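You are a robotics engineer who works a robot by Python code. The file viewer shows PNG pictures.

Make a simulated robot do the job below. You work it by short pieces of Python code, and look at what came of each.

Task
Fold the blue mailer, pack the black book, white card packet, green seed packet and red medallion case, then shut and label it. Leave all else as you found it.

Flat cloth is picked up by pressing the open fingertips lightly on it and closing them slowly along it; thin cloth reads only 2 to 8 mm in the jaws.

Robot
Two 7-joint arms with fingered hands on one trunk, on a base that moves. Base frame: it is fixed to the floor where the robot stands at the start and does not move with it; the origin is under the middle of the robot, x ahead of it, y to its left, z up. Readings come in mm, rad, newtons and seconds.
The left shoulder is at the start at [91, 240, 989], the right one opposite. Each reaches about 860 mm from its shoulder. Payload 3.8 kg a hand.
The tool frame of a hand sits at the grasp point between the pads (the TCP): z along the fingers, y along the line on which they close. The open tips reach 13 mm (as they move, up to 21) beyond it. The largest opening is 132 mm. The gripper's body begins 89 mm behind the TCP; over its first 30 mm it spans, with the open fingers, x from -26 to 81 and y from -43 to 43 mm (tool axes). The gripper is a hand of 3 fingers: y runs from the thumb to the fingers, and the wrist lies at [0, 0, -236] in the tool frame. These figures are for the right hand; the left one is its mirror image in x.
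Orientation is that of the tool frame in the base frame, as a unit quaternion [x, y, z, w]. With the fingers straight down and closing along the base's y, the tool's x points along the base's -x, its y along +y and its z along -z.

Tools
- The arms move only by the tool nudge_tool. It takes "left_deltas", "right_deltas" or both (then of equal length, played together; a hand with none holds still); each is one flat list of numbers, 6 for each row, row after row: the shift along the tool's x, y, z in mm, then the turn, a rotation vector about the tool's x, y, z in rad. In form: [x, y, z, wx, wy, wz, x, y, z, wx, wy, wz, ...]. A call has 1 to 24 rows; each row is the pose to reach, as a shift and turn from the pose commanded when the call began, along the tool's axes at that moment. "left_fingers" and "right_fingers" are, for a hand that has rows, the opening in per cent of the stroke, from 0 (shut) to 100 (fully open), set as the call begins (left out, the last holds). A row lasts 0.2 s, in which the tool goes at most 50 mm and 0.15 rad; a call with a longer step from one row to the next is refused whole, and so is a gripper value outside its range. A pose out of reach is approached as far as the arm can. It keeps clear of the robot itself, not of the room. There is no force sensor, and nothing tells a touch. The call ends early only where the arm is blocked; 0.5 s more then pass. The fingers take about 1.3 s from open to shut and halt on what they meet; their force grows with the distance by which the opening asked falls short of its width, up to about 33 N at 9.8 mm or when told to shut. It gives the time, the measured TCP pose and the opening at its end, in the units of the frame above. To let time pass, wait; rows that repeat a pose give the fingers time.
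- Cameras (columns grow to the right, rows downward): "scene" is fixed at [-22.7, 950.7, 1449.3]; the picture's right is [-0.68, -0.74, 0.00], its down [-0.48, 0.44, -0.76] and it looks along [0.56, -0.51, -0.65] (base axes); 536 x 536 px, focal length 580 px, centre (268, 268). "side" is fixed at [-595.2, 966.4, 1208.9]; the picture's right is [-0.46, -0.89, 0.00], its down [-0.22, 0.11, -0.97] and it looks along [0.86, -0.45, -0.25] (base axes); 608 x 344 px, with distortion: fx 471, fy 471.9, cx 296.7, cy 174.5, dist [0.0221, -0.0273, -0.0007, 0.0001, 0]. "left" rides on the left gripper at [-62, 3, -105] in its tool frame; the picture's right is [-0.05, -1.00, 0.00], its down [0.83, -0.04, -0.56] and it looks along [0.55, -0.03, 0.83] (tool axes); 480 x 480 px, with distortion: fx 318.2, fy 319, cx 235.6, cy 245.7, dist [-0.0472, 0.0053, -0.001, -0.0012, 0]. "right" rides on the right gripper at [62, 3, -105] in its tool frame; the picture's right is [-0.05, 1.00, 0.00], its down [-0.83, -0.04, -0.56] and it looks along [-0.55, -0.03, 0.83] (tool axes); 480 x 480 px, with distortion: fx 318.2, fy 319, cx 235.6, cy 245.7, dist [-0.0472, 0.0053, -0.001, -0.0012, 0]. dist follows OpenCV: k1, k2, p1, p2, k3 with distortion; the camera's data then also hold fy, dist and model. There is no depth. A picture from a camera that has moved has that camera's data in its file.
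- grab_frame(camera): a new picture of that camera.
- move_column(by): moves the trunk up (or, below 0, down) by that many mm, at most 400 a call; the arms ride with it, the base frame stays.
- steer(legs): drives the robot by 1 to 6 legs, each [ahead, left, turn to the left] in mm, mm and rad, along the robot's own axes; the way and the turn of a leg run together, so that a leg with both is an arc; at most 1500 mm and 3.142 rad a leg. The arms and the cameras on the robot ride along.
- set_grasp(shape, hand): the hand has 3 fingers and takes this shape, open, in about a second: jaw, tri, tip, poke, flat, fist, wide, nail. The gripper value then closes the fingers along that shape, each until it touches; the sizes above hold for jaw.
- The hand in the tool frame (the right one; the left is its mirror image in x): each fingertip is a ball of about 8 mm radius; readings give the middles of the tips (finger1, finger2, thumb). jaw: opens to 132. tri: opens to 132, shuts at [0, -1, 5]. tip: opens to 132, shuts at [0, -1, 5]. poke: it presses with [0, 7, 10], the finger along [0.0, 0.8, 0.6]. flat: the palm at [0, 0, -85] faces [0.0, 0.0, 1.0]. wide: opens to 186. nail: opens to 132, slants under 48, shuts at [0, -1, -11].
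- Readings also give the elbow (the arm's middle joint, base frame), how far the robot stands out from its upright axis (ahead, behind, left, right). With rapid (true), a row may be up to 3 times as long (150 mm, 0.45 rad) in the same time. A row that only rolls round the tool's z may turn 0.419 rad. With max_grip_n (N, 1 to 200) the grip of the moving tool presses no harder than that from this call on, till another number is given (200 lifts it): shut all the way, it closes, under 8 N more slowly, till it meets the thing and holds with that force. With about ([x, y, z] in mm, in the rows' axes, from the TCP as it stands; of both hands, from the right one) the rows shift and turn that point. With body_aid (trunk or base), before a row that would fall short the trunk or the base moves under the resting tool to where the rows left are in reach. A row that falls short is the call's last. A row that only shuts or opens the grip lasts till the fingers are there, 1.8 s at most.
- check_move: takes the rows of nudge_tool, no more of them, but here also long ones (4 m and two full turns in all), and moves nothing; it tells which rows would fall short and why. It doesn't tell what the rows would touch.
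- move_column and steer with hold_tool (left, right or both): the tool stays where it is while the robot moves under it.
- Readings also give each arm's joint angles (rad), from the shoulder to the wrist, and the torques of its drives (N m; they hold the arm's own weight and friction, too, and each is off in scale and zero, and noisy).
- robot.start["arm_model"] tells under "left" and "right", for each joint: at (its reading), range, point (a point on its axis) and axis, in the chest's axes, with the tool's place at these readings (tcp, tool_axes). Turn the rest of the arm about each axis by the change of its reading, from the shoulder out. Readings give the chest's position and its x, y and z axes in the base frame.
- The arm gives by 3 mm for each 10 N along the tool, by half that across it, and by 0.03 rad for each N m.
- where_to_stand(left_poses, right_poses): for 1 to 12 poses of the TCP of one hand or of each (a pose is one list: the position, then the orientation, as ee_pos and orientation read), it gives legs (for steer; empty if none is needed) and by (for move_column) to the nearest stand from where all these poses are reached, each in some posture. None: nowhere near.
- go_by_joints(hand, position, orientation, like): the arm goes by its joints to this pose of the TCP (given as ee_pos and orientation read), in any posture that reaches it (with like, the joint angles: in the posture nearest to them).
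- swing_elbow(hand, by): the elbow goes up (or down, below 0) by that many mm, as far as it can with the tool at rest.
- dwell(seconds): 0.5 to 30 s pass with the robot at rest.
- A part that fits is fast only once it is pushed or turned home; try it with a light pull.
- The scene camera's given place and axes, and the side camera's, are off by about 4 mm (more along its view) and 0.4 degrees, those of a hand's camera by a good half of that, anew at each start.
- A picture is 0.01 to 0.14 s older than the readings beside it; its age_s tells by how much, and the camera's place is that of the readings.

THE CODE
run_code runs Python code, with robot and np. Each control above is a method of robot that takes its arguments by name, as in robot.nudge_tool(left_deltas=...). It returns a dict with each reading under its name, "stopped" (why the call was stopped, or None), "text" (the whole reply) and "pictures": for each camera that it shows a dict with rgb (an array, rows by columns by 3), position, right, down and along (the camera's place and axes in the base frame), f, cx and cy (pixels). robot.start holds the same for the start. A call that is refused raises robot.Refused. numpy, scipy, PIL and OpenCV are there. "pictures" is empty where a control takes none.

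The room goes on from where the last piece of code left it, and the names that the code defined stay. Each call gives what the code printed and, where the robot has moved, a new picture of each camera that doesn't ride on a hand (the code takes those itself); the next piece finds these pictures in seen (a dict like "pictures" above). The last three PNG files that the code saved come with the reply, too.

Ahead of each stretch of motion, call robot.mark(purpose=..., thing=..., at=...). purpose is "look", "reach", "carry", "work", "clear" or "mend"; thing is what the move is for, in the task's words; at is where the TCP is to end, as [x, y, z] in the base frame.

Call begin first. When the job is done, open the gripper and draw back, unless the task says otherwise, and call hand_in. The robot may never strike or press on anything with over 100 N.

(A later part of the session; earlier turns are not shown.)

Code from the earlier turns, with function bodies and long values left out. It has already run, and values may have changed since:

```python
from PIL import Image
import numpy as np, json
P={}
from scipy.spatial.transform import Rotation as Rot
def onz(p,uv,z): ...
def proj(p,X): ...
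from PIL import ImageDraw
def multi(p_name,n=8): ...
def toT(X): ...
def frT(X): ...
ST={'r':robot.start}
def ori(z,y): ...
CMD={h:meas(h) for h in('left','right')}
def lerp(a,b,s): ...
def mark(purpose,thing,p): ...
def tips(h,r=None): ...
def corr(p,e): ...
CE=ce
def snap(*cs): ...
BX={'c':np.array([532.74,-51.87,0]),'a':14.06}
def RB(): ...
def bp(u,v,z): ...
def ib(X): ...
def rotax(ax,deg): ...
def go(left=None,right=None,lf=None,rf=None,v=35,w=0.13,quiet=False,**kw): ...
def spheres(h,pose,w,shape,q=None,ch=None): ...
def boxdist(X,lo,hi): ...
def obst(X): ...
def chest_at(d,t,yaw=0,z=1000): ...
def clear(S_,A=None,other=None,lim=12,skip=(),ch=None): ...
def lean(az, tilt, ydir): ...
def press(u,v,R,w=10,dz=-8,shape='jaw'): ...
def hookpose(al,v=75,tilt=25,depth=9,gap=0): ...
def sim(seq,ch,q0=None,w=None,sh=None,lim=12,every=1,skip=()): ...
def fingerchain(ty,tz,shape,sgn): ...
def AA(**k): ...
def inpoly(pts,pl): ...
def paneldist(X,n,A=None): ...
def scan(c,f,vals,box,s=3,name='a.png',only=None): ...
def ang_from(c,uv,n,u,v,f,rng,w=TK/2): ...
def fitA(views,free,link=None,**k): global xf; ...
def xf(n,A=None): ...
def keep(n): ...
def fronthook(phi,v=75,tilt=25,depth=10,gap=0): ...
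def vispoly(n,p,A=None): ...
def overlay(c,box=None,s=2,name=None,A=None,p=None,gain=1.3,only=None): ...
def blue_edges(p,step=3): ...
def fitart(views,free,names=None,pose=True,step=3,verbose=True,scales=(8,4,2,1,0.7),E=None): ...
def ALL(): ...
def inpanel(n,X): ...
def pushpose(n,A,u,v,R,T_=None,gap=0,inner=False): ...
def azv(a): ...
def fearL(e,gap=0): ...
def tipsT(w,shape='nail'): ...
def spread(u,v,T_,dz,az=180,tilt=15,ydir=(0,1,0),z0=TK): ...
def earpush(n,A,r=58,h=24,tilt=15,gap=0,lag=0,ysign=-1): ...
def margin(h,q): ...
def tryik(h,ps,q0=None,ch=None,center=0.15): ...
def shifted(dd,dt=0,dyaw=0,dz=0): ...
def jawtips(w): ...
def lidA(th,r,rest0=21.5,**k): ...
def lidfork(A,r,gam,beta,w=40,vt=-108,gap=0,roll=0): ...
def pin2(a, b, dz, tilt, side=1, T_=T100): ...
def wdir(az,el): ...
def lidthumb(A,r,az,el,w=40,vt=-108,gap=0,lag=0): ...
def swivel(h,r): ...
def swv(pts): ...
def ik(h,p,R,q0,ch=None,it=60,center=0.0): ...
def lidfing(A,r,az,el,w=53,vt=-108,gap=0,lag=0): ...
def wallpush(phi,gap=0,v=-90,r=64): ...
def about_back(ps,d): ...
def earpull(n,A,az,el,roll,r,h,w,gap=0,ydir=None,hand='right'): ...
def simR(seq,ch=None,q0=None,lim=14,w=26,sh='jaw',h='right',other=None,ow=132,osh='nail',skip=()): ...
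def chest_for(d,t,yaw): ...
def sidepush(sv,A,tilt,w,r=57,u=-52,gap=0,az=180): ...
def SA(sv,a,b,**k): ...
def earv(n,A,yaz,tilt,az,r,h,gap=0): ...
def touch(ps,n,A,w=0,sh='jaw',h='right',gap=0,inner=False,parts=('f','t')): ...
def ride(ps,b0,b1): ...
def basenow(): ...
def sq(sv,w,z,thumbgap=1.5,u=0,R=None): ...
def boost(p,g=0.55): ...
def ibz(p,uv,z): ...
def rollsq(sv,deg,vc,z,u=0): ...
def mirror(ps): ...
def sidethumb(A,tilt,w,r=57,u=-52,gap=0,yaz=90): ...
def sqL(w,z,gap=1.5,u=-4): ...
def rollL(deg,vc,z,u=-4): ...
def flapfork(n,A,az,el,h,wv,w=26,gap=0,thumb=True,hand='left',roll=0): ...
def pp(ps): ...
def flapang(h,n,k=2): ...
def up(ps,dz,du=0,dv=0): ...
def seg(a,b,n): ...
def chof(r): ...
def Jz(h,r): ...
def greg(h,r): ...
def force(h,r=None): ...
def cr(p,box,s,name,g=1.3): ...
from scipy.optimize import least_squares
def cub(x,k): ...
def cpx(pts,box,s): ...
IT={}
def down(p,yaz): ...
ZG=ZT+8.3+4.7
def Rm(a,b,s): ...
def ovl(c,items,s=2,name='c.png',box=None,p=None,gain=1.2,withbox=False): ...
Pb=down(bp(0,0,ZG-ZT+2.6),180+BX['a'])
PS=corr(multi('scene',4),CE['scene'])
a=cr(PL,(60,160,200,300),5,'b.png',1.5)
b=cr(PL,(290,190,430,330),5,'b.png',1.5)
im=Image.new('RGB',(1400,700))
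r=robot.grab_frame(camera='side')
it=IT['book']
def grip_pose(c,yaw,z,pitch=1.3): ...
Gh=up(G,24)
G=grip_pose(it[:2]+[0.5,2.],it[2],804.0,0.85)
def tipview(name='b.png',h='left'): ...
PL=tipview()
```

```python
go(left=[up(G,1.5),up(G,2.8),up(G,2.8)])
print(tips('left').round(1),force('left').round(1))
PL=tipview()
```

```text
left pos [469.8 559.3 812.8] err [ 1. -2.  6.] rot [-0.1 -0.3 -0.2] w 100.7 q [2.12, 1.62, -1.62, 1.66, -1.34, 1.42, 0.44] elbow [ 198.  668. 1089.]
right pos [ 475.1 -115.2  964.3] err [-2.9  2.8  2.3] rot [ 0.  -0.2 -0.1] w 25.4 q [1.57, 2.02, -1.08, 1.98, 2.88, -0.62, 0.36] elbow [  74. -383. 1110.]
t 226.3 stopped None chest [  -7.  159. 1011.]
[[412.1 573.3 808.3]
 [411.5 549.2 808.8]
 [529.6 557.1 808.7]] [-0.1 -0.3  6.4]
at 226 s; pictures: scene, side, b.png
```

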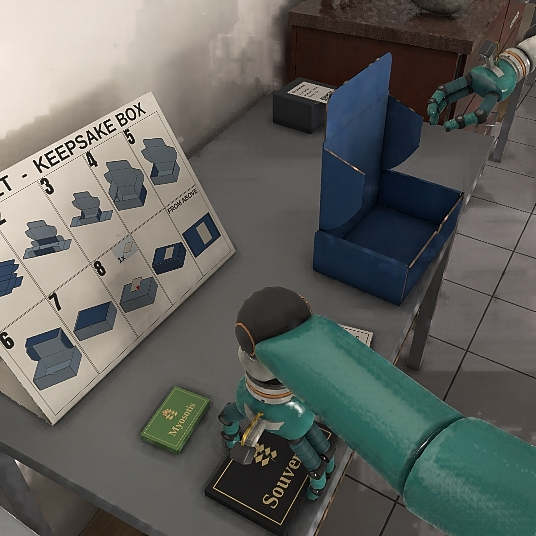

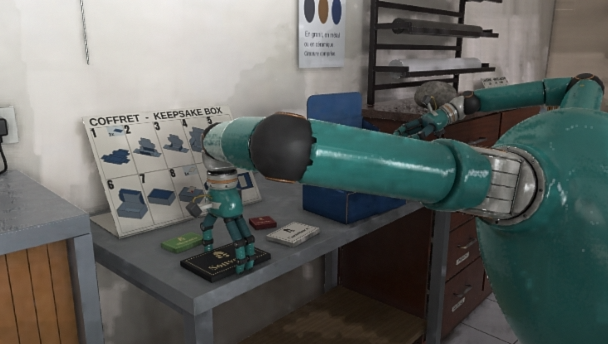

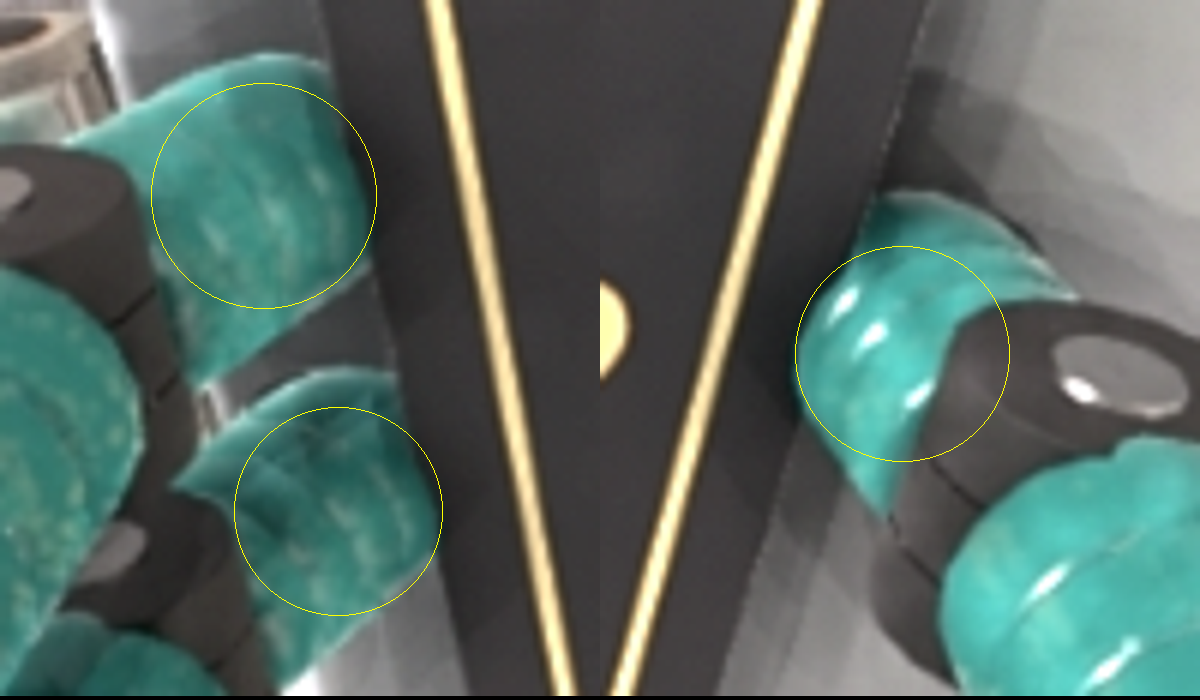

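```python
def relbook(p):
    # yellow frame line corners -> apparent size (depth of the top face along the camera)
    im=p['rgb'].astype(float); m=((im[...,0]-im[...,2])>45)&(im[...,0]>130); 
    out=[]
    for row in(100,160,300):
        xs=np.where(m[row])[0]; w=(im[row,:,0]-im[row,:,2]).clip(0); l=xs[0]; r=xs[-1]
        cl=(np.arange(l-3,l+9)*w[l-3:l+9]).sum()/w[l-3:l+9].sum(); cr_=(np.arange(r-8,r+4)*w[r-8:r+4]).sum()/w[r-8:r+4].sum(); out.append((round(cl,2),round(cr_,2),round(cr_-cl,2)))
    return out
print(relbook(PL))
mark('carry','black book',Pb[0])
go(left=[up(G,6),up(G,12),up(G,20)])
print(tips('left').round(1),force('left').round(1))
PL=tipview(); print(relbook(PL)); cr(PL,(0,0,480,480),2,'c.png',1.2)
```

```text
[(np.float64(95.69), np.float64(379.56), np.float64(283.87)), (np.float64(106.25), np.float64(364.04), np.float64(257.79)), (np.float64(132.18), np.float64(326.16), np.float64(193.98))]
left pos [469.4 560.9 831.2] err [ 0.6 -0.4  7.2] rot [-0.3 -0.3 -0.2] w 99.8 q [2.14, 1.63, -1.6, 1.66, -1.33, 1.47, 0.44] elbow [ 191.  669. 1094.]
right pos [ 475.5 -114.9  964.3] err [-2.5  3.1  2.3] rot [-0.1 -0.1 -0.1] w 25.4 q [1.57, 2.02, -1.08, 1.98, 2.88, -0.62, 0.36] elbow [  74. -383. 1110.]
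t 227.4 stopped None chest [  -7.  159. 1011.]
[[411.7 574.9 826.7]
 [411.6 550.3 827.2]
 [529.3 558.7 827. ]] [-0.4 -0.3 -1.5]
[(np.float64(96.37), np.float64(379.98), np.float64(283.61)), (np.float64(106.92), np.float64(364.42), np.float64(257.5)), (np.float64(132.72), np.float64(326.46), np.float64(193.74))]
at 227 s; pictures: scene, side, b.png, c.png
```

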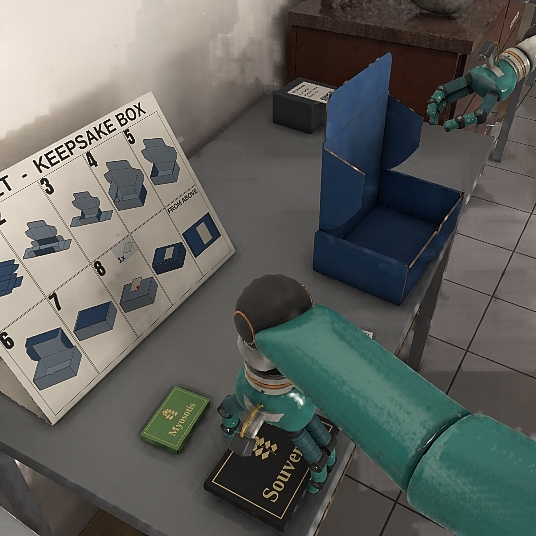

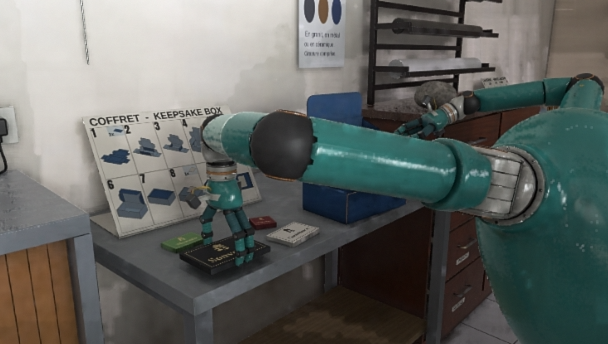

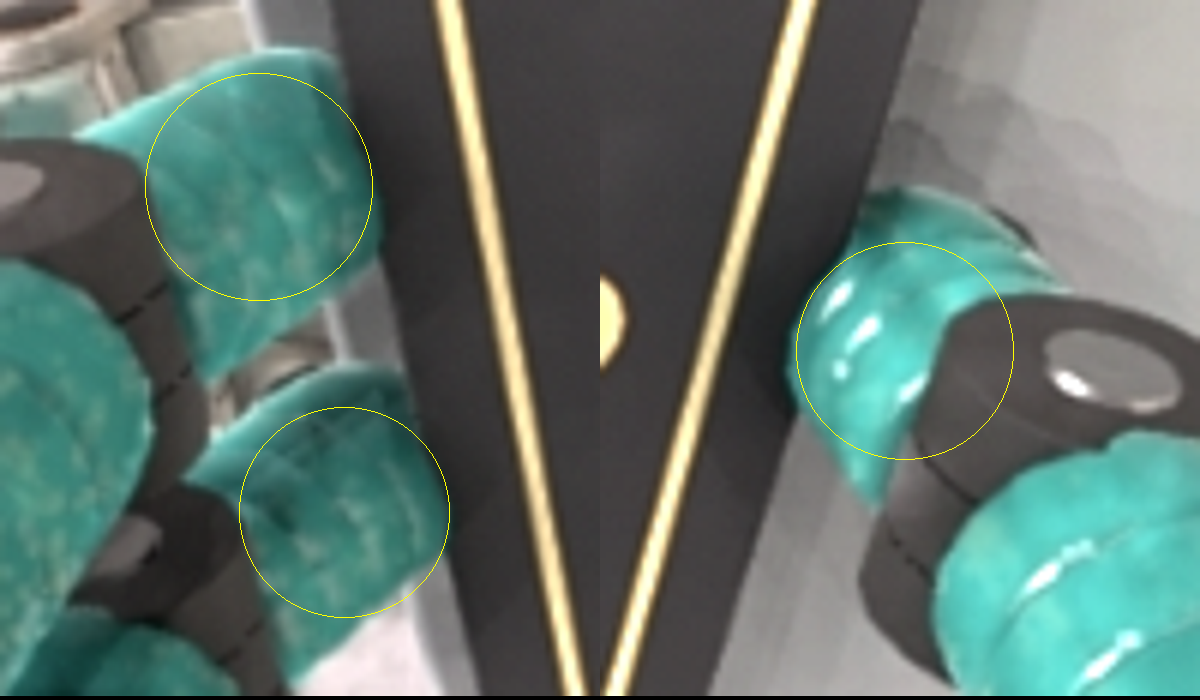

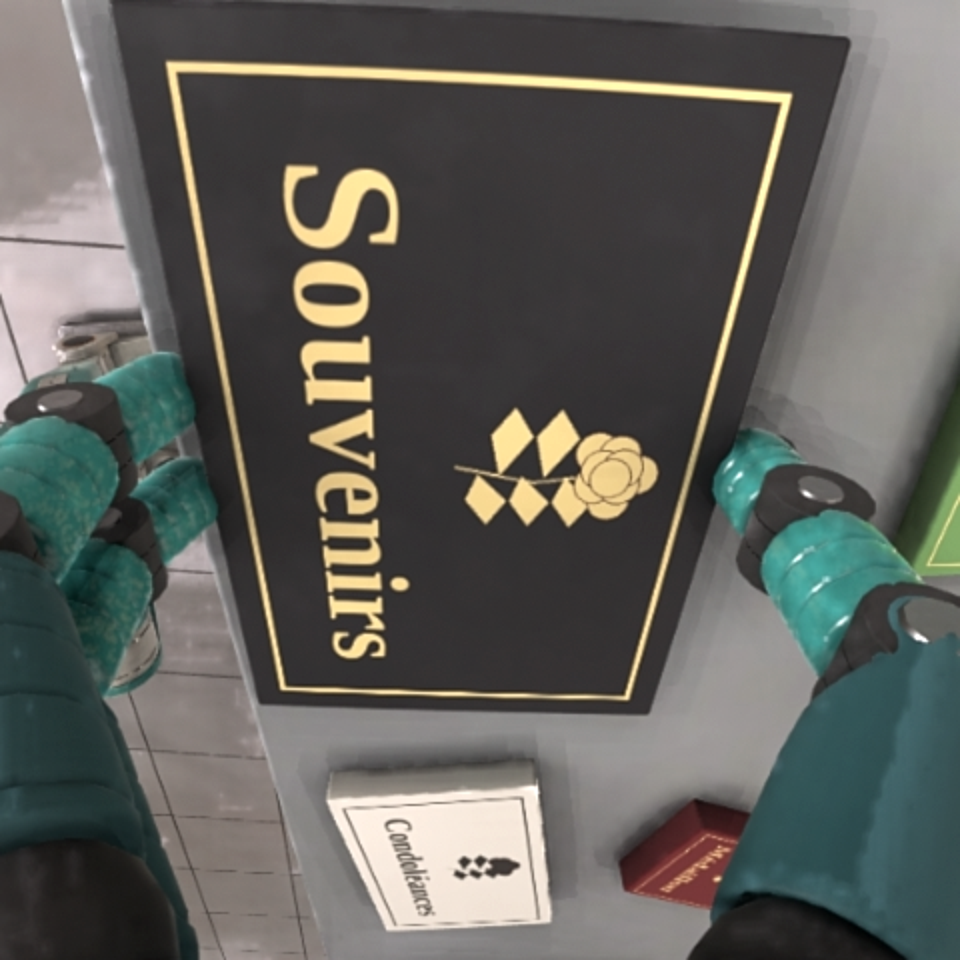

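```python
from scipy.interpolate import make_smoothing_spline, CubicSpline
def smooth(start,path,vmax=40,acc=12,wmax=0.14,r=25,v0=0,v1=0):
    # rounded polyline with eased speed; returns per-row poses
    ps=[start]+list(path); S_=[0]; 
    for a,b in zip(ps[:-1],ps[1:]): S_.append(S_[-1]+max(np.linalg.norm(b[0]-a[0]),Rot.from_matrix(b[1]@a[1].T).magnitude()*vmax/wmax,1e-3))
    S_=np.array(S_); L=S_[-1]
    def raw(s):
        s=min(max(s,0),L); i=min(np.searchsorted(S_,s,'right')-1,len(ps)-2); return lerp(ps[i],ps[i+1],(s-S_[i])/(S_[i+1]-S_[i]))
    def sm(s):
        rr=min(r,s,L-s); k=[raw(s+rr*t) for t in np.linspace(-1,1,9)]
        return np.mean([x[0] for x in k],0),Rot.from_matrix([x[1] for x in k]).mean().as_matrix()
    for n in range(1,200):
        i=np.arange(n); v=np.minimum(vmax,np.minimum(v0+acc*(i+1),v1+acc*(n-i)))
        if v.sum()>=L: break
    ss=np.cumsum(v*L/v.sum()); return [sm(s) for s in ss[:-1]]+[ps[-1]]
def rel(yaw,p,pitch=0.85): return grip_pose(p[:2],yaw,p[2],pitch)
a=BX['a']; A0=AA()
def front_in(zend=94): return [rel(a,bp(-90,160,108)),rel(a,bp(-84,30,108)),rel(a,bp(-30,0,104)),rel(a,bp(-5,0,zend))]
rows=smooth(CMD['left'],[rel(-2,np.array([462,500,868.])),rel(-3,np.array([440,380,902.]))]+front_in(),vmax=36,acc=9)
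print(len(rows)); simR([(p,A0,100) for p in rows[-9:]],h='left',ow=26,osh='jaw',lim=25)
go(left=rows,v=50,w=.15)
snap(); print(relbook(P['left'])); 
fitart([P['scene'],P['side'],P['right'],P['left']],['back','lid'],pose=True,scales=(3,2,1,.7))
print(ib(tips('left')).round(1))
overlay('scene',(270,20,536,310),3.5,'a.png'); overlay('left',None,2,'b.png'); overlay('right',None,2,'c.png')
```

```text
19
0 ok m0.46 j1 q7 1.1 elb [ 299.  530. 1160.] cab 666 []
1 ok m0.47 j1 q7 1.2 elb [ 312.  503. 1159.] cab 633 ['t2-fearL 23', 't2-sideL 16', 't2-spineL 15', 't2-innerL 18']
2 ok m0.47 j1 q7 1.2 elb [ 323.  474. 1157.] cab 599 ['t2-spineL 23', 't2-innerL 23']
3 ok m0.47 j1 q7 1.3 elb [ 332.  443. 1154.] cab 565 []
4 ok m0.48 j1 q7 1.3 elb [ 337.  413. 1150.] cab 534 []
5 ok m0.47 j6 q7 1.2 elb [ 341.  384. 1143.] cab 510 []
6 ok m0.46 j6 q7 1.1 elb [ 343.  365. 1135.] cab 497 ['f2-front 13']
7 ok m0.45 j6 q7 1.1 elb [ 344.  353. 1129.] cab 492 ['f2-front 9', 't0-lid 16']
8 ok m0.45 j6 q7 1.1 elb [ 344.  349. 1125.] cab 491 ['f2-front 12', 't2-back 18', 't0-lid 8']
left pos [488.6  86.8 900.5] err [ 2.3 -0.9  6.5] rot [-0.3 -0.   0.2] w 0.0 q [2.46, 0.49, -1.52, 1.12, -1.19, 1.59, 1.05] elbow [ 344.  347. 1123.]
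right pos [ 475.2 -115.   964.2] err [-2.8  3.   2.2] rot [-0.1 -0.1 -0.1] w 25.4 q [1.58, 2.02, -1.08, 1.98, 2.88, -0.62, 0.38] elbow [  74. -380. 1107.]
t 231.6 stopped None chest [  -6.  159. 1009.]
Traceback (most recent call last):
  File "code163", line 22, in <module>
    snap(); print(relbook(P['left']));
                  ~~~~~~~^^^^^^^^^^^
  File "code162", line 6, in relbook
    xs=np.where(m[row])[0]; w=(im[row,:,0]-im[row,:,2]).clip(0); l=xs[0]; r=xs[-1]
                                                                   ~~^^^
IndexError: index 0 is out of bounds for axis 0 with size 0
at 232 s; pictures: scene, side
```

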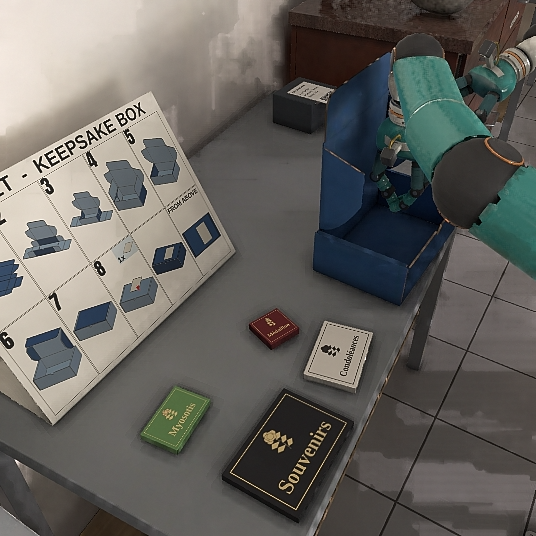

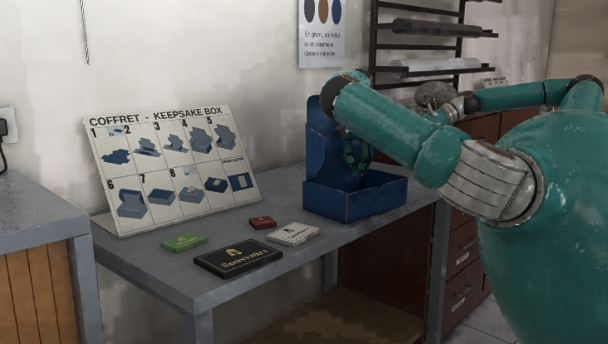

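```python
PS=corr(multi('scene',5),CE['scene']); PD=corr(multi('side',5),CE['side']); snap()
cr(PS,(200,370,380,536),6,'a.png'); cr(PD,(170,205,340,300),7,'b.png')
fitart([P['scene'],P['side'],P['right'],P['left']],['back','lid'],pose=True,scales=(3,2,1,.7))
overlay('left',None,2,'c.png')
print(ST['r']['text'])
```

```text
box [491.2  87.2] -5.8 {'back': 91.2, 'lid': -2.7} med 0.53
clock: 231.6
left_ee_pos: [430.7, 246.4, 900.5]
left_orientation: [0.788, -0.615, -0.002, 0.007]
left_grip_width: 0.0
left_shape: jaw
left_fingertips: [[-12.6, 4.1, 4.4], [11.4, 3.3, 5.6], [0.5, -3.4, 3.3]]
left_joint angles: [2.457, 0.49, -1.52, 1.124, -1.187, 1.588, 1.054]
left_joint torques: [16.52, 4.97, 5.12, -1.61, -0.14, -0.1, -0.01]
left_elbow: [206.7, 442.6, 1122.7]
right_ee_pos: [486.2, 51.9, 964.2]
right_orientation: [0.668, 0.523, 0.418, -0.325]
right_grip_width: 25.4
right_shape: jaw
right_fingertips: [[11.6, 20.2, 5.0], [-12.0, 21.1, 5.7], [-0.8, -22.6, 5.7]]
right_joint angles: [1.583, 2.023, -1.08, 1.981, 2.875, -0.621, 0.375]
right_joint torques: [4.62, 4.2, 7.26, -2.03, 0.63, 0.38, 0.14]
right_elbow: [197.5, -333.2, 1106.6]
left joints allow a turn about the tool's z of: [4.014, -2.443]
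trunk travel left (down, up): [-307.0, 174.0]
robot x, y, heading: [-105.9, 134.2, 0.345]
stands out: [601.0, 288.0, 298.0, 615.0]
chest position: [-59.2, 147.3, 1008.7]
chest axes: [[0.7986, 0.2829, -0.5313], [-0.3339, 0.9426, 0.0], [0.5008, 0.1774, 0.8472]]
at 232 s; pictures: a.png, b.png, c.png
```

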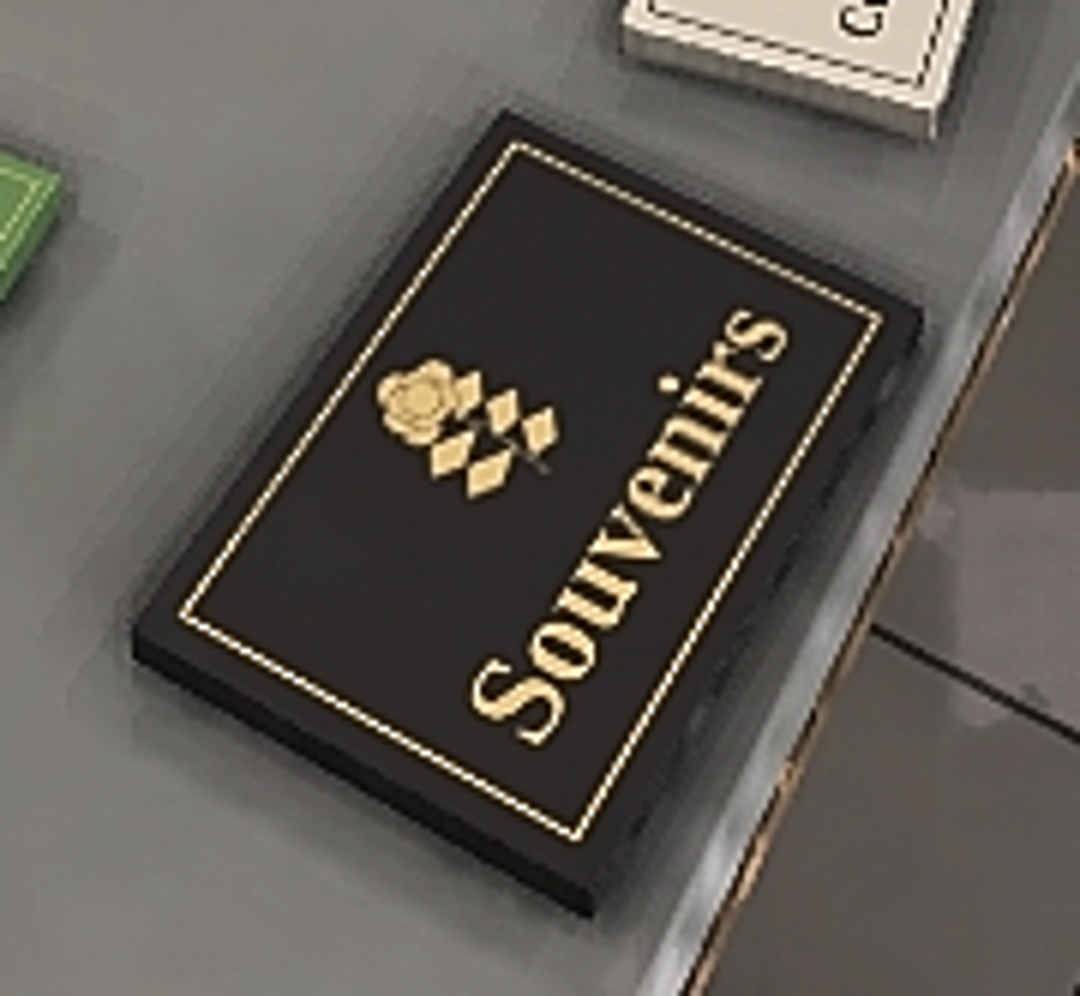

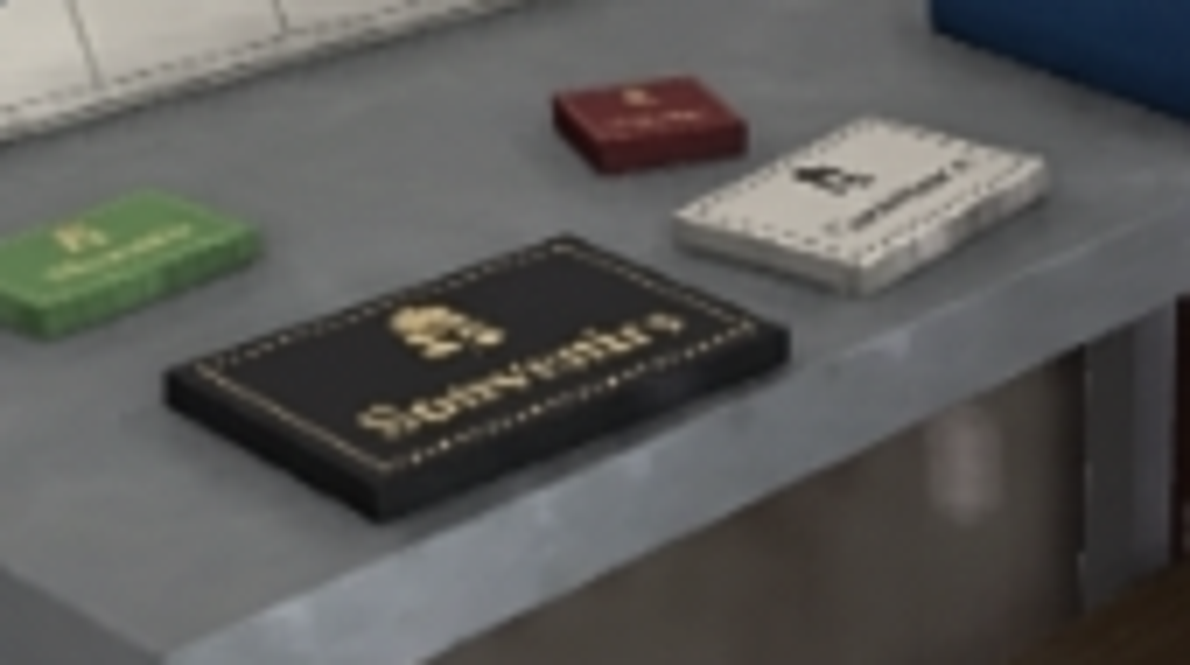

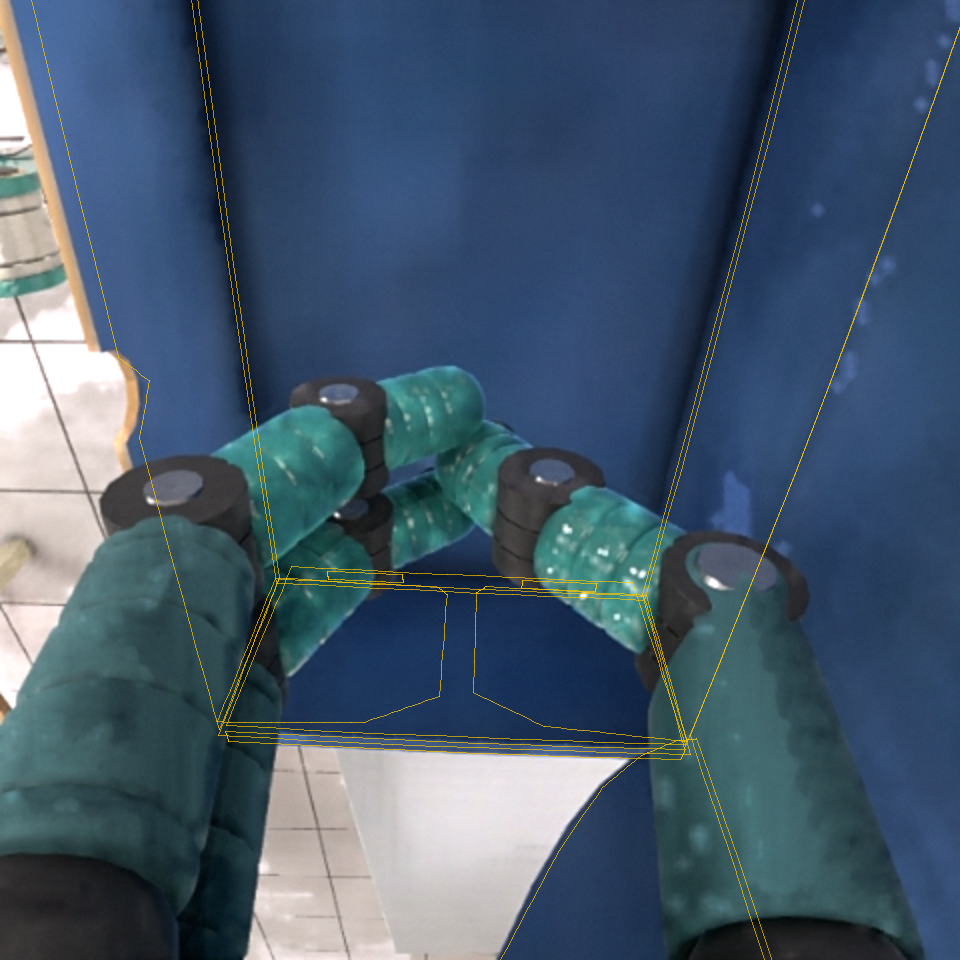

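```python
def fitcub(x0,vs,fix=None):
    def f(x):
        o=[]
        for j,(p,b,s,d) in enumerate(vs):
            e=proj(p,frT(cub(x[:6],list(d))))-cpx(list(d.values()),np.array(b),s)
            if j==1: e=e+x[6:8]
            o.append(e.ravel())
        return np.r_[np.concatenate(o),x[6:8]*.3]
    s_=least_squares(f,np.r_[x0,0,0]); print(s_.x.round(1).tolist(),np.abs(s_.fun).max().round(2)); return s_.x[:6]
IT['book']=fitcub([460,520,-3,104,149,11.6],[(PS,(200,370),6,{(1,-1,1):(505,106),(-1,-1,1):(924,309),(1,1,1):(131,627),(1,1,0):(134,659),(-1,1,1):(596,891),(-1,1,0):(594,920)}),(PD,(170,205),7,{(1,-1,1):(567,234),(-1,-1,1):(790,326),(-1,-1,0):(790,363),(1,1,1):(164,368),(1,1,0):(164,405),(-1,1,0):(377,523),(-1,1,1):(377,485)})])
print(cub(IT['book'],[(-1,1,0),(-1,-1,0)]).round(1))
for i in range(3): print(rows[i][0].round(1))
print([r[0].round().tolist() for r in rows[:7]])
print({k:v for k,v in robot.start.items() if k not in('pictures','arm_model','text')}.keys()); print(robot.start['text'][:3000])
```

```text
[464.1, 531.8, -3.0, 104.2, 148.8, 11.4, -0.5, -0.0] 0.52
[[416.  608.9 800. ]
 [408.2 460.3 800. ]]
[468.  554.4 829. ]
[466.5 540.5 838.9]
[464.2 519.7 853.8]
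[[468.0, 554.0, 829.0], [466.0, 541.0, 839.0], [464.0, 520.0, 854.0], [460.0, 490.0, 870.0], [454.0, 458.0, 880.0], [448.0, 426.0, 889.0], [442.0, 393.0, 898.0]]
dict_keys(['stopped', 'clock', 'left_ee_pos', 'left_orientation', 'left_grip_width', 'left_shape', 'left_fingertips', 'left_joint angles', 'left_joint torques', 'left_elbow', 'right_ee_pos', 'right_orientation', 'right_grip_width', 'right_shape', 'right_fingertips', 'right_joint angles', 'right_joint torques', 'right_elbow', 'trunk travel left (down, up)', 'robot x, y, heading', 'stands out', 'chest position', 'chest axes'])
clock: 0.0
left_ee_pos: [407.6, 450.0, 959.1]
left_orientation: [0.0, 1.0, 0.0, 0.0]
left_grip_width: 131.8
left_shape: jaw
left_fingertips: [[-12.4, 74.4, 4.8], [12.0, 74.2, 4.9], [-0.1, -75.4, 4.1]]
left_joint angles: [0.988, 2.272, -0.325, 1.796, -0.937, 1.564, -1.321]
left_joint torques: [3.77, 11.34, 5.4, -2.85, -0.09, -0.11, -0.06]
left_elbow: [112.3, 503.1, 1180.3]
right_ee_pos: [301.0, 44.7, 927.0]
right_orientation: [0.0, 1.0, 0.0, 0.001]
right_grip_width: 132.0
right_shape: jaw
right_fingertips: [[12.4, 73.6, 5.0], [-12.0, 74.0, 4.8], [-0.3, -74.8, 4.7]]
right_joint angles: [2.19, 0.457, -0.85, 2.042, 1.862, -1.957, 0.565]
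right_joint torques: [10.38, 1.79, 6.16, -1.24, 0.05, 0.09, 0.22]
right_elbow: [422.0, -200.5, 1044.6]
trunk travel left (down, up): [-300.0, 182.0]
robot x, y, heading: [0.8, -2.2, 0.004]
stands out: [496.0, 289.0, 575.0, 300.0]
chest position: [55.2, 0.3, 1000.9]
chest axes: [[0.8433, 0.0, -0.5375], [0.0, 1.0, 0.0], [0.5375, 0.0, 0.8433]]
at 232 s; pictures: none, as the robot has not moved
```

```python
it=IT['book']; G=grip_pose(it[:2]+[1.0,2.],it[2],806.5,0.7); Gh=up(G,16)
rows=smooth(CMD['left'],[rel(a,bp(-45,2,108)),rel(a,bp(-86,35,110)),rel(a,bp(-92,160,110)),rel(-4,np.array([448,400,895.])),up(G,42,0,-20),Gh],vmax=48,acc=14)
print(len(rows)); simR([(p,A0,min(116,25*(i+1))) for i,p in enumerate(rows[:8])],h='left',ow=26,osh='jaw',lim=22)
mark('mend','black book',G[0])
go(left=rows,lf=88,max_grip_n=200,v=50,w=.15)
print(tips('left').round(1))
snap(); ovl('left',[IT['book']])
```

```text
14
0 ok m0.45 j6 q7 1.1 elb [ 344.  357. 1129.] cab 493 []
1 ok m0.46 j6 q7 1.2 elb [ 342.  374. 1138.] cab 502 ['f2-front 16']
2 ok m0.47 j1 q7 1.3 elb [ 338.  406. 1148.] cab 529 []
3 ok m0.46 j1 q7 1.3 elb [ 330.  448. 1154.] cab 570 []
4 ok m0.46 j1 q7 1.2 elb [ 318.  488. 1158.] cab 615 ['t2-sideL 19', 't2-spineL 17', 't2-innerL 17']
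5 ok m0.45 j1 q7 1.1 elb [ 300.  526. 1160.] cab 660 []
6 ok m0.43 j1 q7 1.1 elb [ 282.  557. 1159.] cab 703 []
7 ok m0.42 j1 q7 0.9 elb [ 263.  583. 1157.] cab 747 []
left pos [466.  531.5 830.7] err [ 0.9 -2.3  8.2] rot [-0.5 -0.2 -0.2] w 116.1 q [2.17, 1.61, -1.6, 1.71, -1.32, 1.47, 0.5] elbow [ 200.  664. 1090.]
right pos [ 475.4 -115.   964.2] err [-2.6  3.   2.2] rot [-0.1 -0.1 -0.1] w 25.4 q [1.58, 2.02, -1.08, 1.98, 2.87, -0.62, 0.38] elbow [  74. -382. 1108.]
t 234.8 stopped None chest [  -6.  160. 1006.]
[[400.3 547.2 826. ]
 [400.1 523.3 826.4]
 [532.8 527.6 825.7]]
at 235 s; pictures: scene, side, c.png
```

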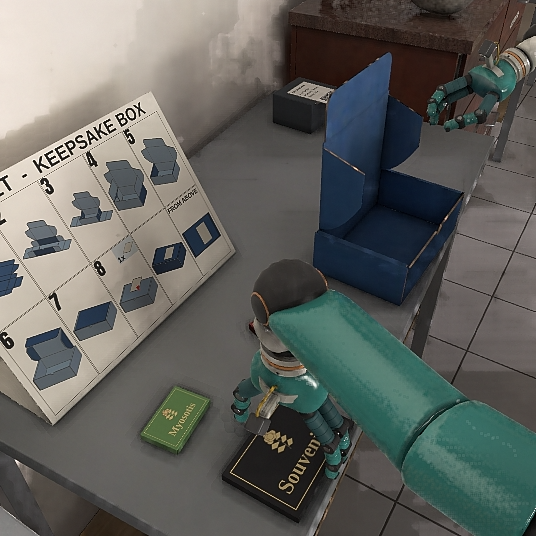

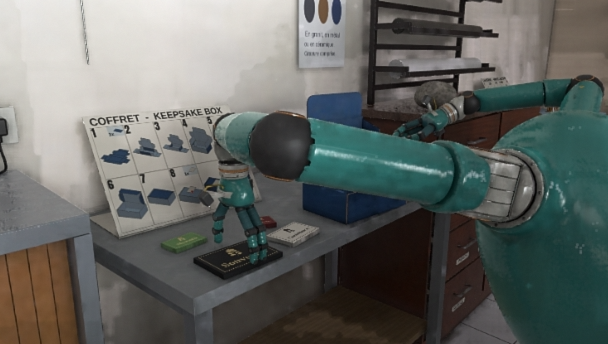

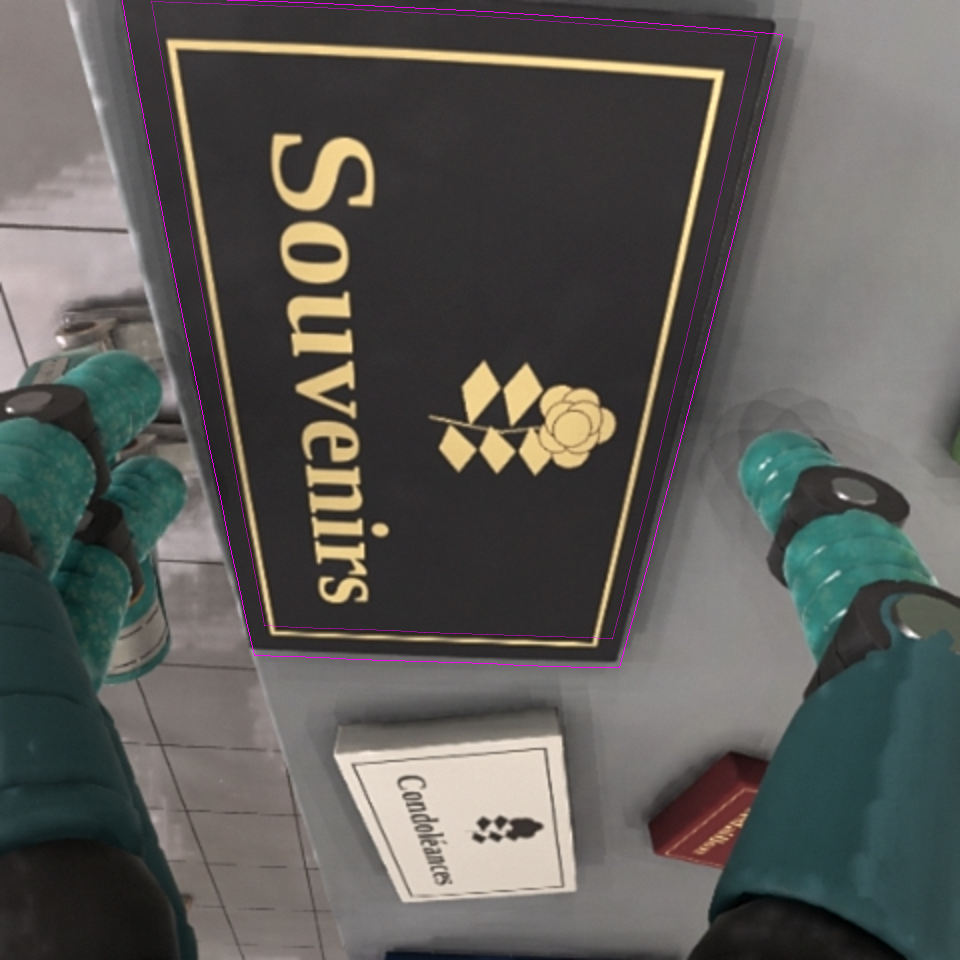

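```python
G=grip_pose(it[:2]+[0.6,4.5],it[2],804.3,0.6)
go(left=[up(G,6),G],v=[13,7],quiet=True)
print(tips('left').round(1),force('left').round(1))
go(left=[G]*4,lf=0)
print(tips('left').round(1),force('left').round(1),ST['r']['left_fingertips'])
PL=tipview(); print(relbook(PL)); cr(PL,(0,0,480,480),2,'c.png',1.2)
```

```text
[[401.2 550.6 808. ]
 [401.1 526.6 808.3]
 [533.8 531.3 808.5]] [-0.1 -1.5  4.6]
left pos [466.6 534.4 813.6] err [ 1.8 -1.9  9.3] rot [-0.3 -0.4 -0. ] w 104.5 q [2.14, 1.61, -1.6, 1.72, -1.34, 1.43, 0.5] elbow [ 198.  667. 1086.]
right pos [ 475.  -115.3  964.2] err [-3.   2.7  2.2] rot [ 0.  -0.2 -0.1] w 25.4 q [1.58, 2.02, -1.08, 1.98, 2.87, -0.62, 0.38] elbow [  74. -382. 1108.]
t 237.0 stopped None chest [  -7.  160. 1006.]
[[409.7 549.  807.7]
 [408.1 525.7 807.9]
 [523.4 530.7 807.5]] [ 0.3 -0.4  8.3] [[-11.6, 57.5, 6.0], [11.8, 57.9, 6.0], [0.7, -57.0, 5.9]]
[(np.float64(93.77), np.float64(375.64), np.float64(281.87)), (np.float64(104.08), np.float64(359.87), np.float64(255.78)), (np.float64(129.38), np.float64(321.28), np.float64(191.9))]
at 237 s; pictures: scene, side, b.png, c.png
```

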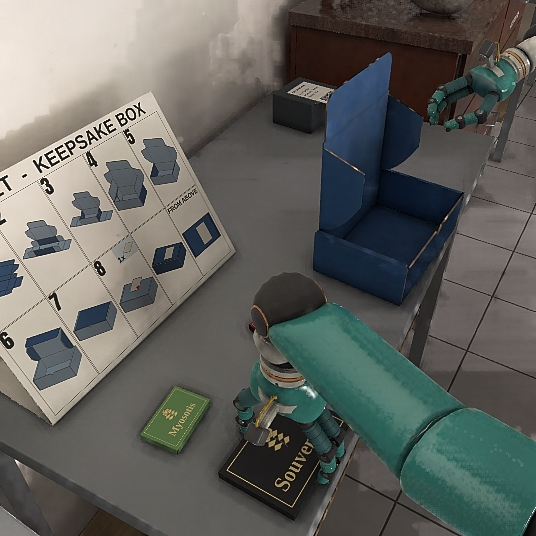

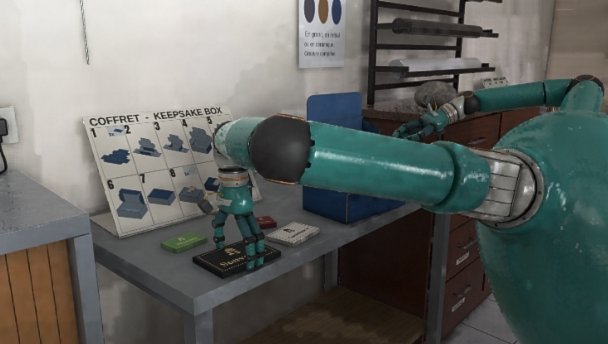

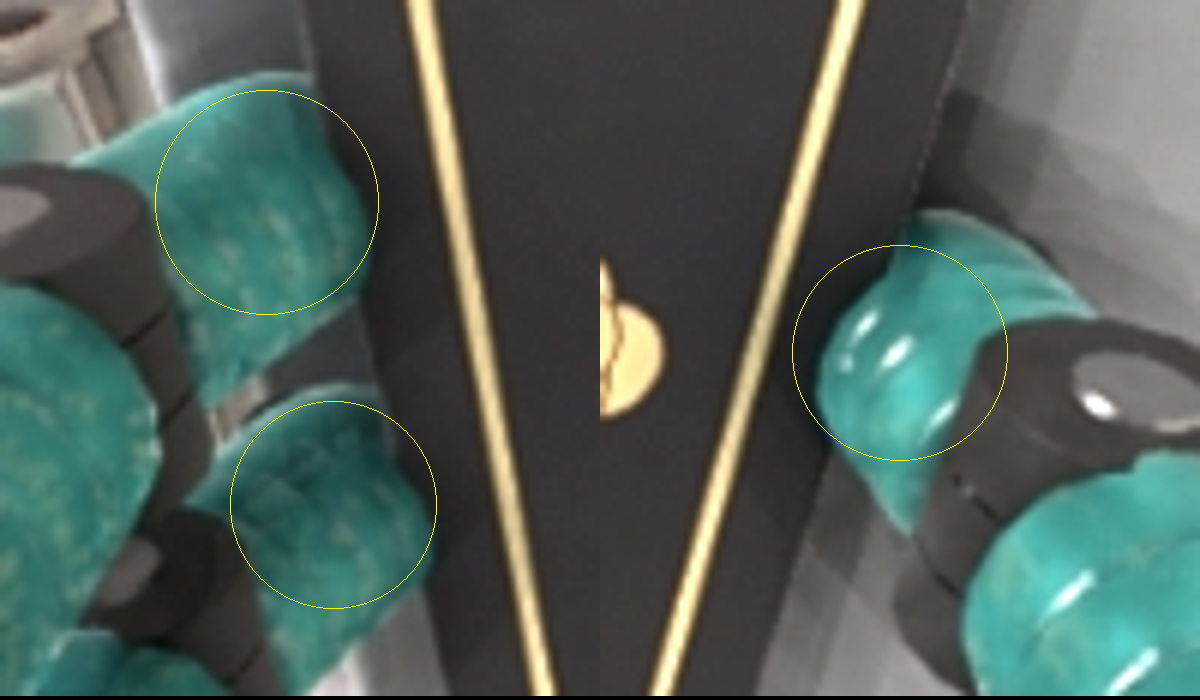

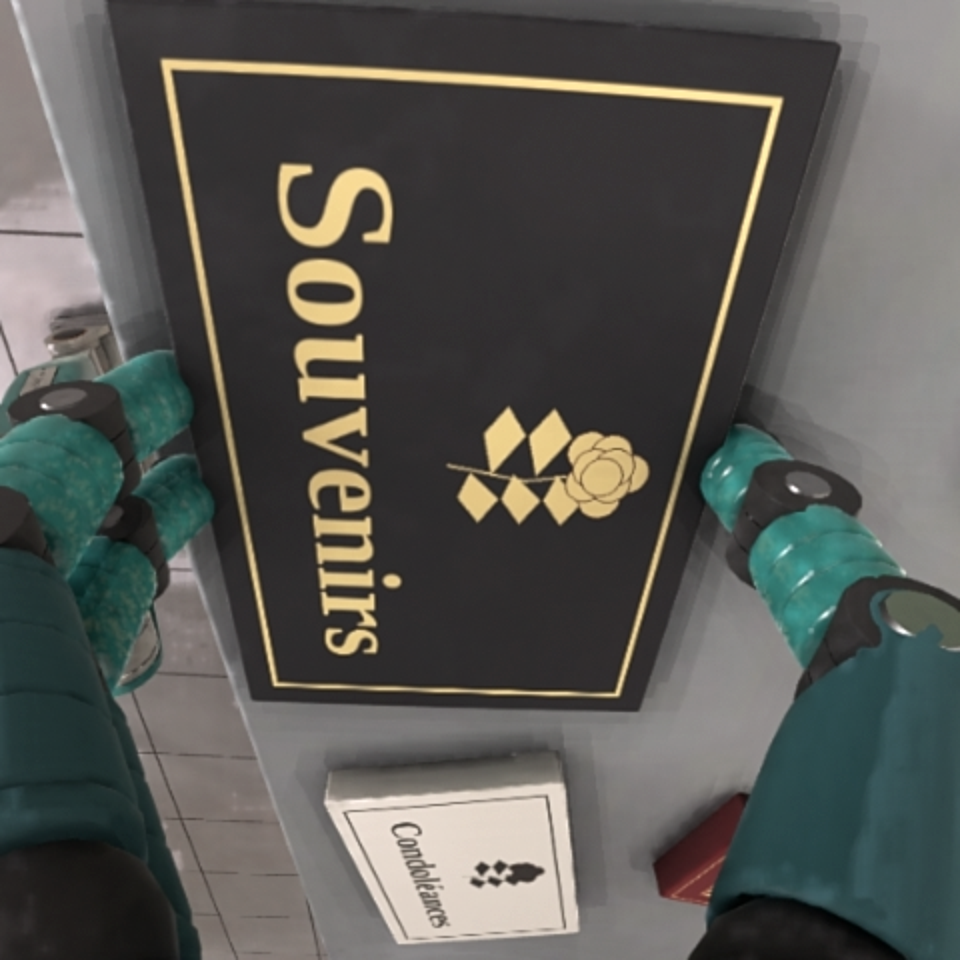

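```python
mark('carry','black book',Pb[0])
go(left=[up(G,3),up(G,6),up(G,9),up(G,11,2,-6),up(G,12,5,-18),up(G,13,7,-28)])
print(tips('left').round(1),force('left').round(1),ST['r']['left_fingertips'])
PL=tipview(); print(relbook(PL)); cr(PL,(0,0,480,480),2,'c.png',1.2)
```

```text
left pos [471.  503.9 824.7] err [ 2.2 -3.9  7.4] rot [-0.4 -0.2 -0.1] w 99.5 q [2.19, 1.56, -1.62, 1.73, -1.32, 1.44, 0.56] elbow [ 215.  653. 1091.]
right pos [ 475.4 -114.9  964.2] err [-2.6  3.1  2.2] rot [-0.1 -0.1 -0.1] w 25.4 q [1.58, 2.02, -1.08, 1.98, 2.88, -0.62, 0.38] elbow [  74. -382. 1108.]
t 238.8 stopped None chest [  -6.  160. 1006.]
[[414.2 518.6 819. ]
 [412.5 495.2 819.2]
 [529.  500.7 818.9]] [-0.2 -1.3 -1.8] [[-11.6, 57.5, 6.0], [11.8, 57.9, 6.0], [0.0, -58.1, 5.4]]
[(np.float64(94.06), np.float64(376.35), np.float64(282.28)), (np.float64(104.38), np.float64(360.47), np.float64(256.09)), (np.float64(129.56), np.float64(321.88), np.float64(192.31))]
at 239 s; pictures: scene, side, b.png, c.png
```

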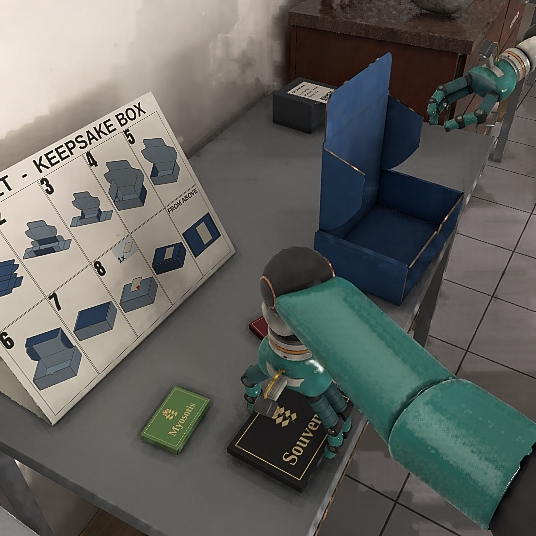

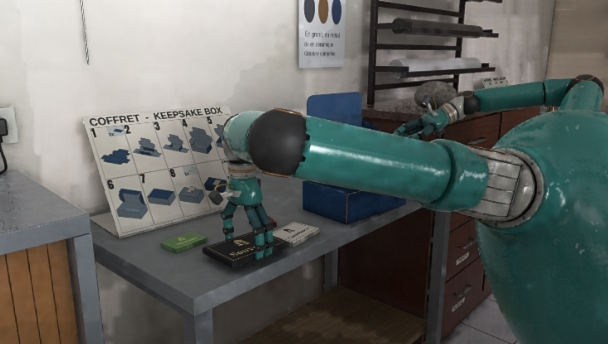

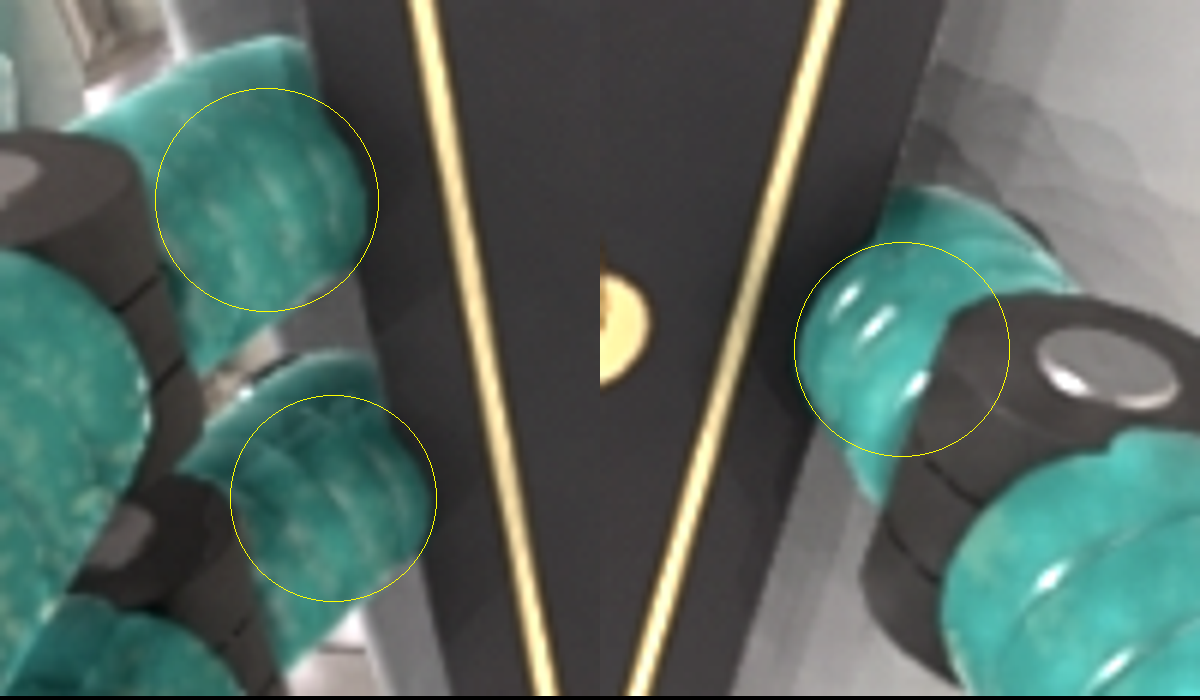

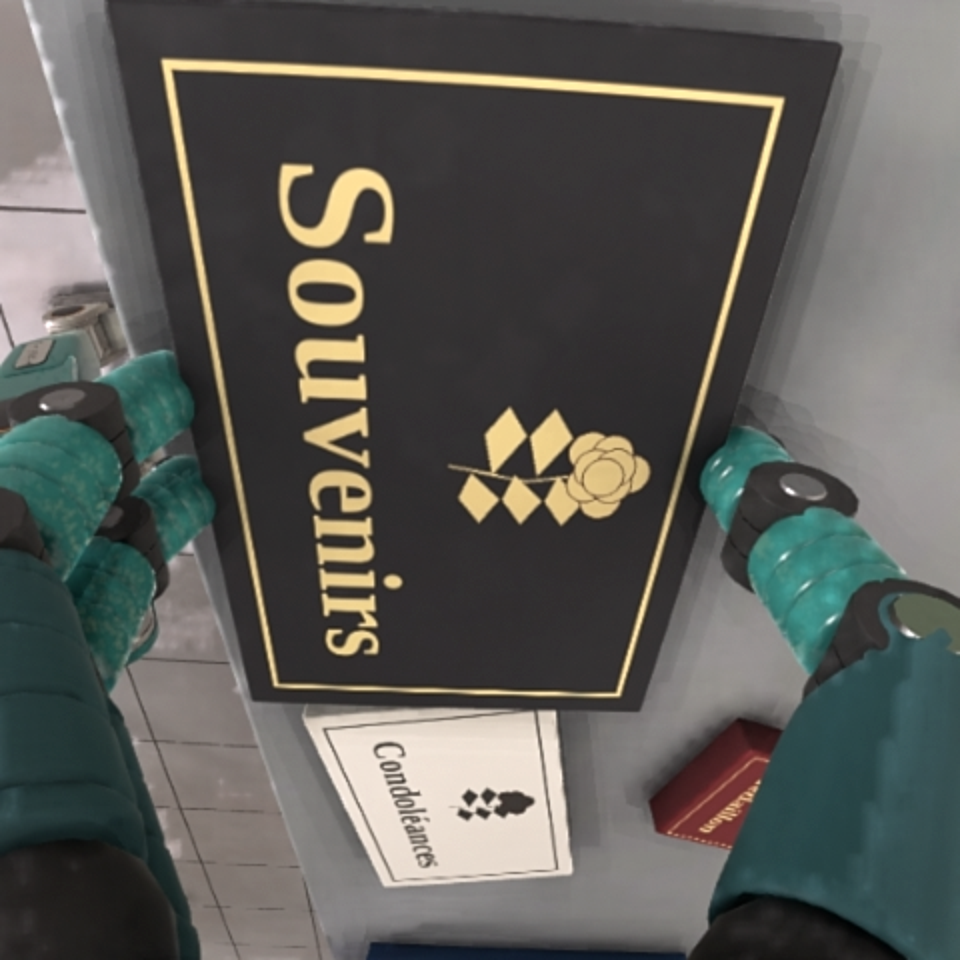

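```python
def rel(yaw,p,pitch=0.6): return grip_pose(p[:2],yaw,p[2],pitch)
rows=smooth(CMD['left'],[rel(-3,np.array([468,497,832.])),rel(-3.5,np.array([462,440,846.])),rel(-4,np.array([455,395,858.]))],vmax=17,acc=4.5,r=14)
print(len(rows),[r[0].round().tolist() for r in rows])
go(left=rows,v=50,w=.15)
print(force('left').round(1),ST['r']['left_fingertips'])
PL=tipview(); cr(PL,(0,0,480,480),2,'c.png',1.2); print(relbook(PL))
```

```text
11 [[469.0, 505.0, 821.0], [468.0, 500.0, 826.0], [467.0, 491.0, 833.0], [466.0, 477.0, 837.0], [464.0, 462.0, 841.0], [463.0, 447.0, 844.0], [461.0, 433.0, 848.0], [459.0, 418.0, 852.0], [457.0, 407.0, 855.0], [456.0, 399.0, 857.0], [455.0, 395.0, 858.0]]
left pos [455.  393.1 865.6] err [-0.  -1.9  7.6] rot [-0.5 -0.3 -0. ] w 99.4 q [2.28, 1.38, -1.55, 1.84, -1.28, 1.51, 0.86] elbow [ 256.  617. 1107.]
right pos [ 475.5 -115.   964.1] err [-2.5  3.   2.1] rot [-0.1 -0.1 -0.1] w 25.4 q [1.58, 2.02, -1.09, 1.98, 2.88, -0.62, 0.37] elbow [  77. -381. 1108.]
t 241.3 stopped None chest [  -6.  159. 1010.]
[-0.8 -0.1 -0.6] [[-11.6, 57.5, 6.0], [11.8, 57.9, 6.0], [0.0, -58.1, 5.4]]
[(np.float64(94.19), np.float64(376.44), np.float64(282.25)), (np.float64(104.46), np.float64(360.64), np.float64(256.18)), (np.float64(129.78), np.float64(321.97), np.float64(192.19))]
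at 241 s; pictures: scene, side, b.png, c.png
```

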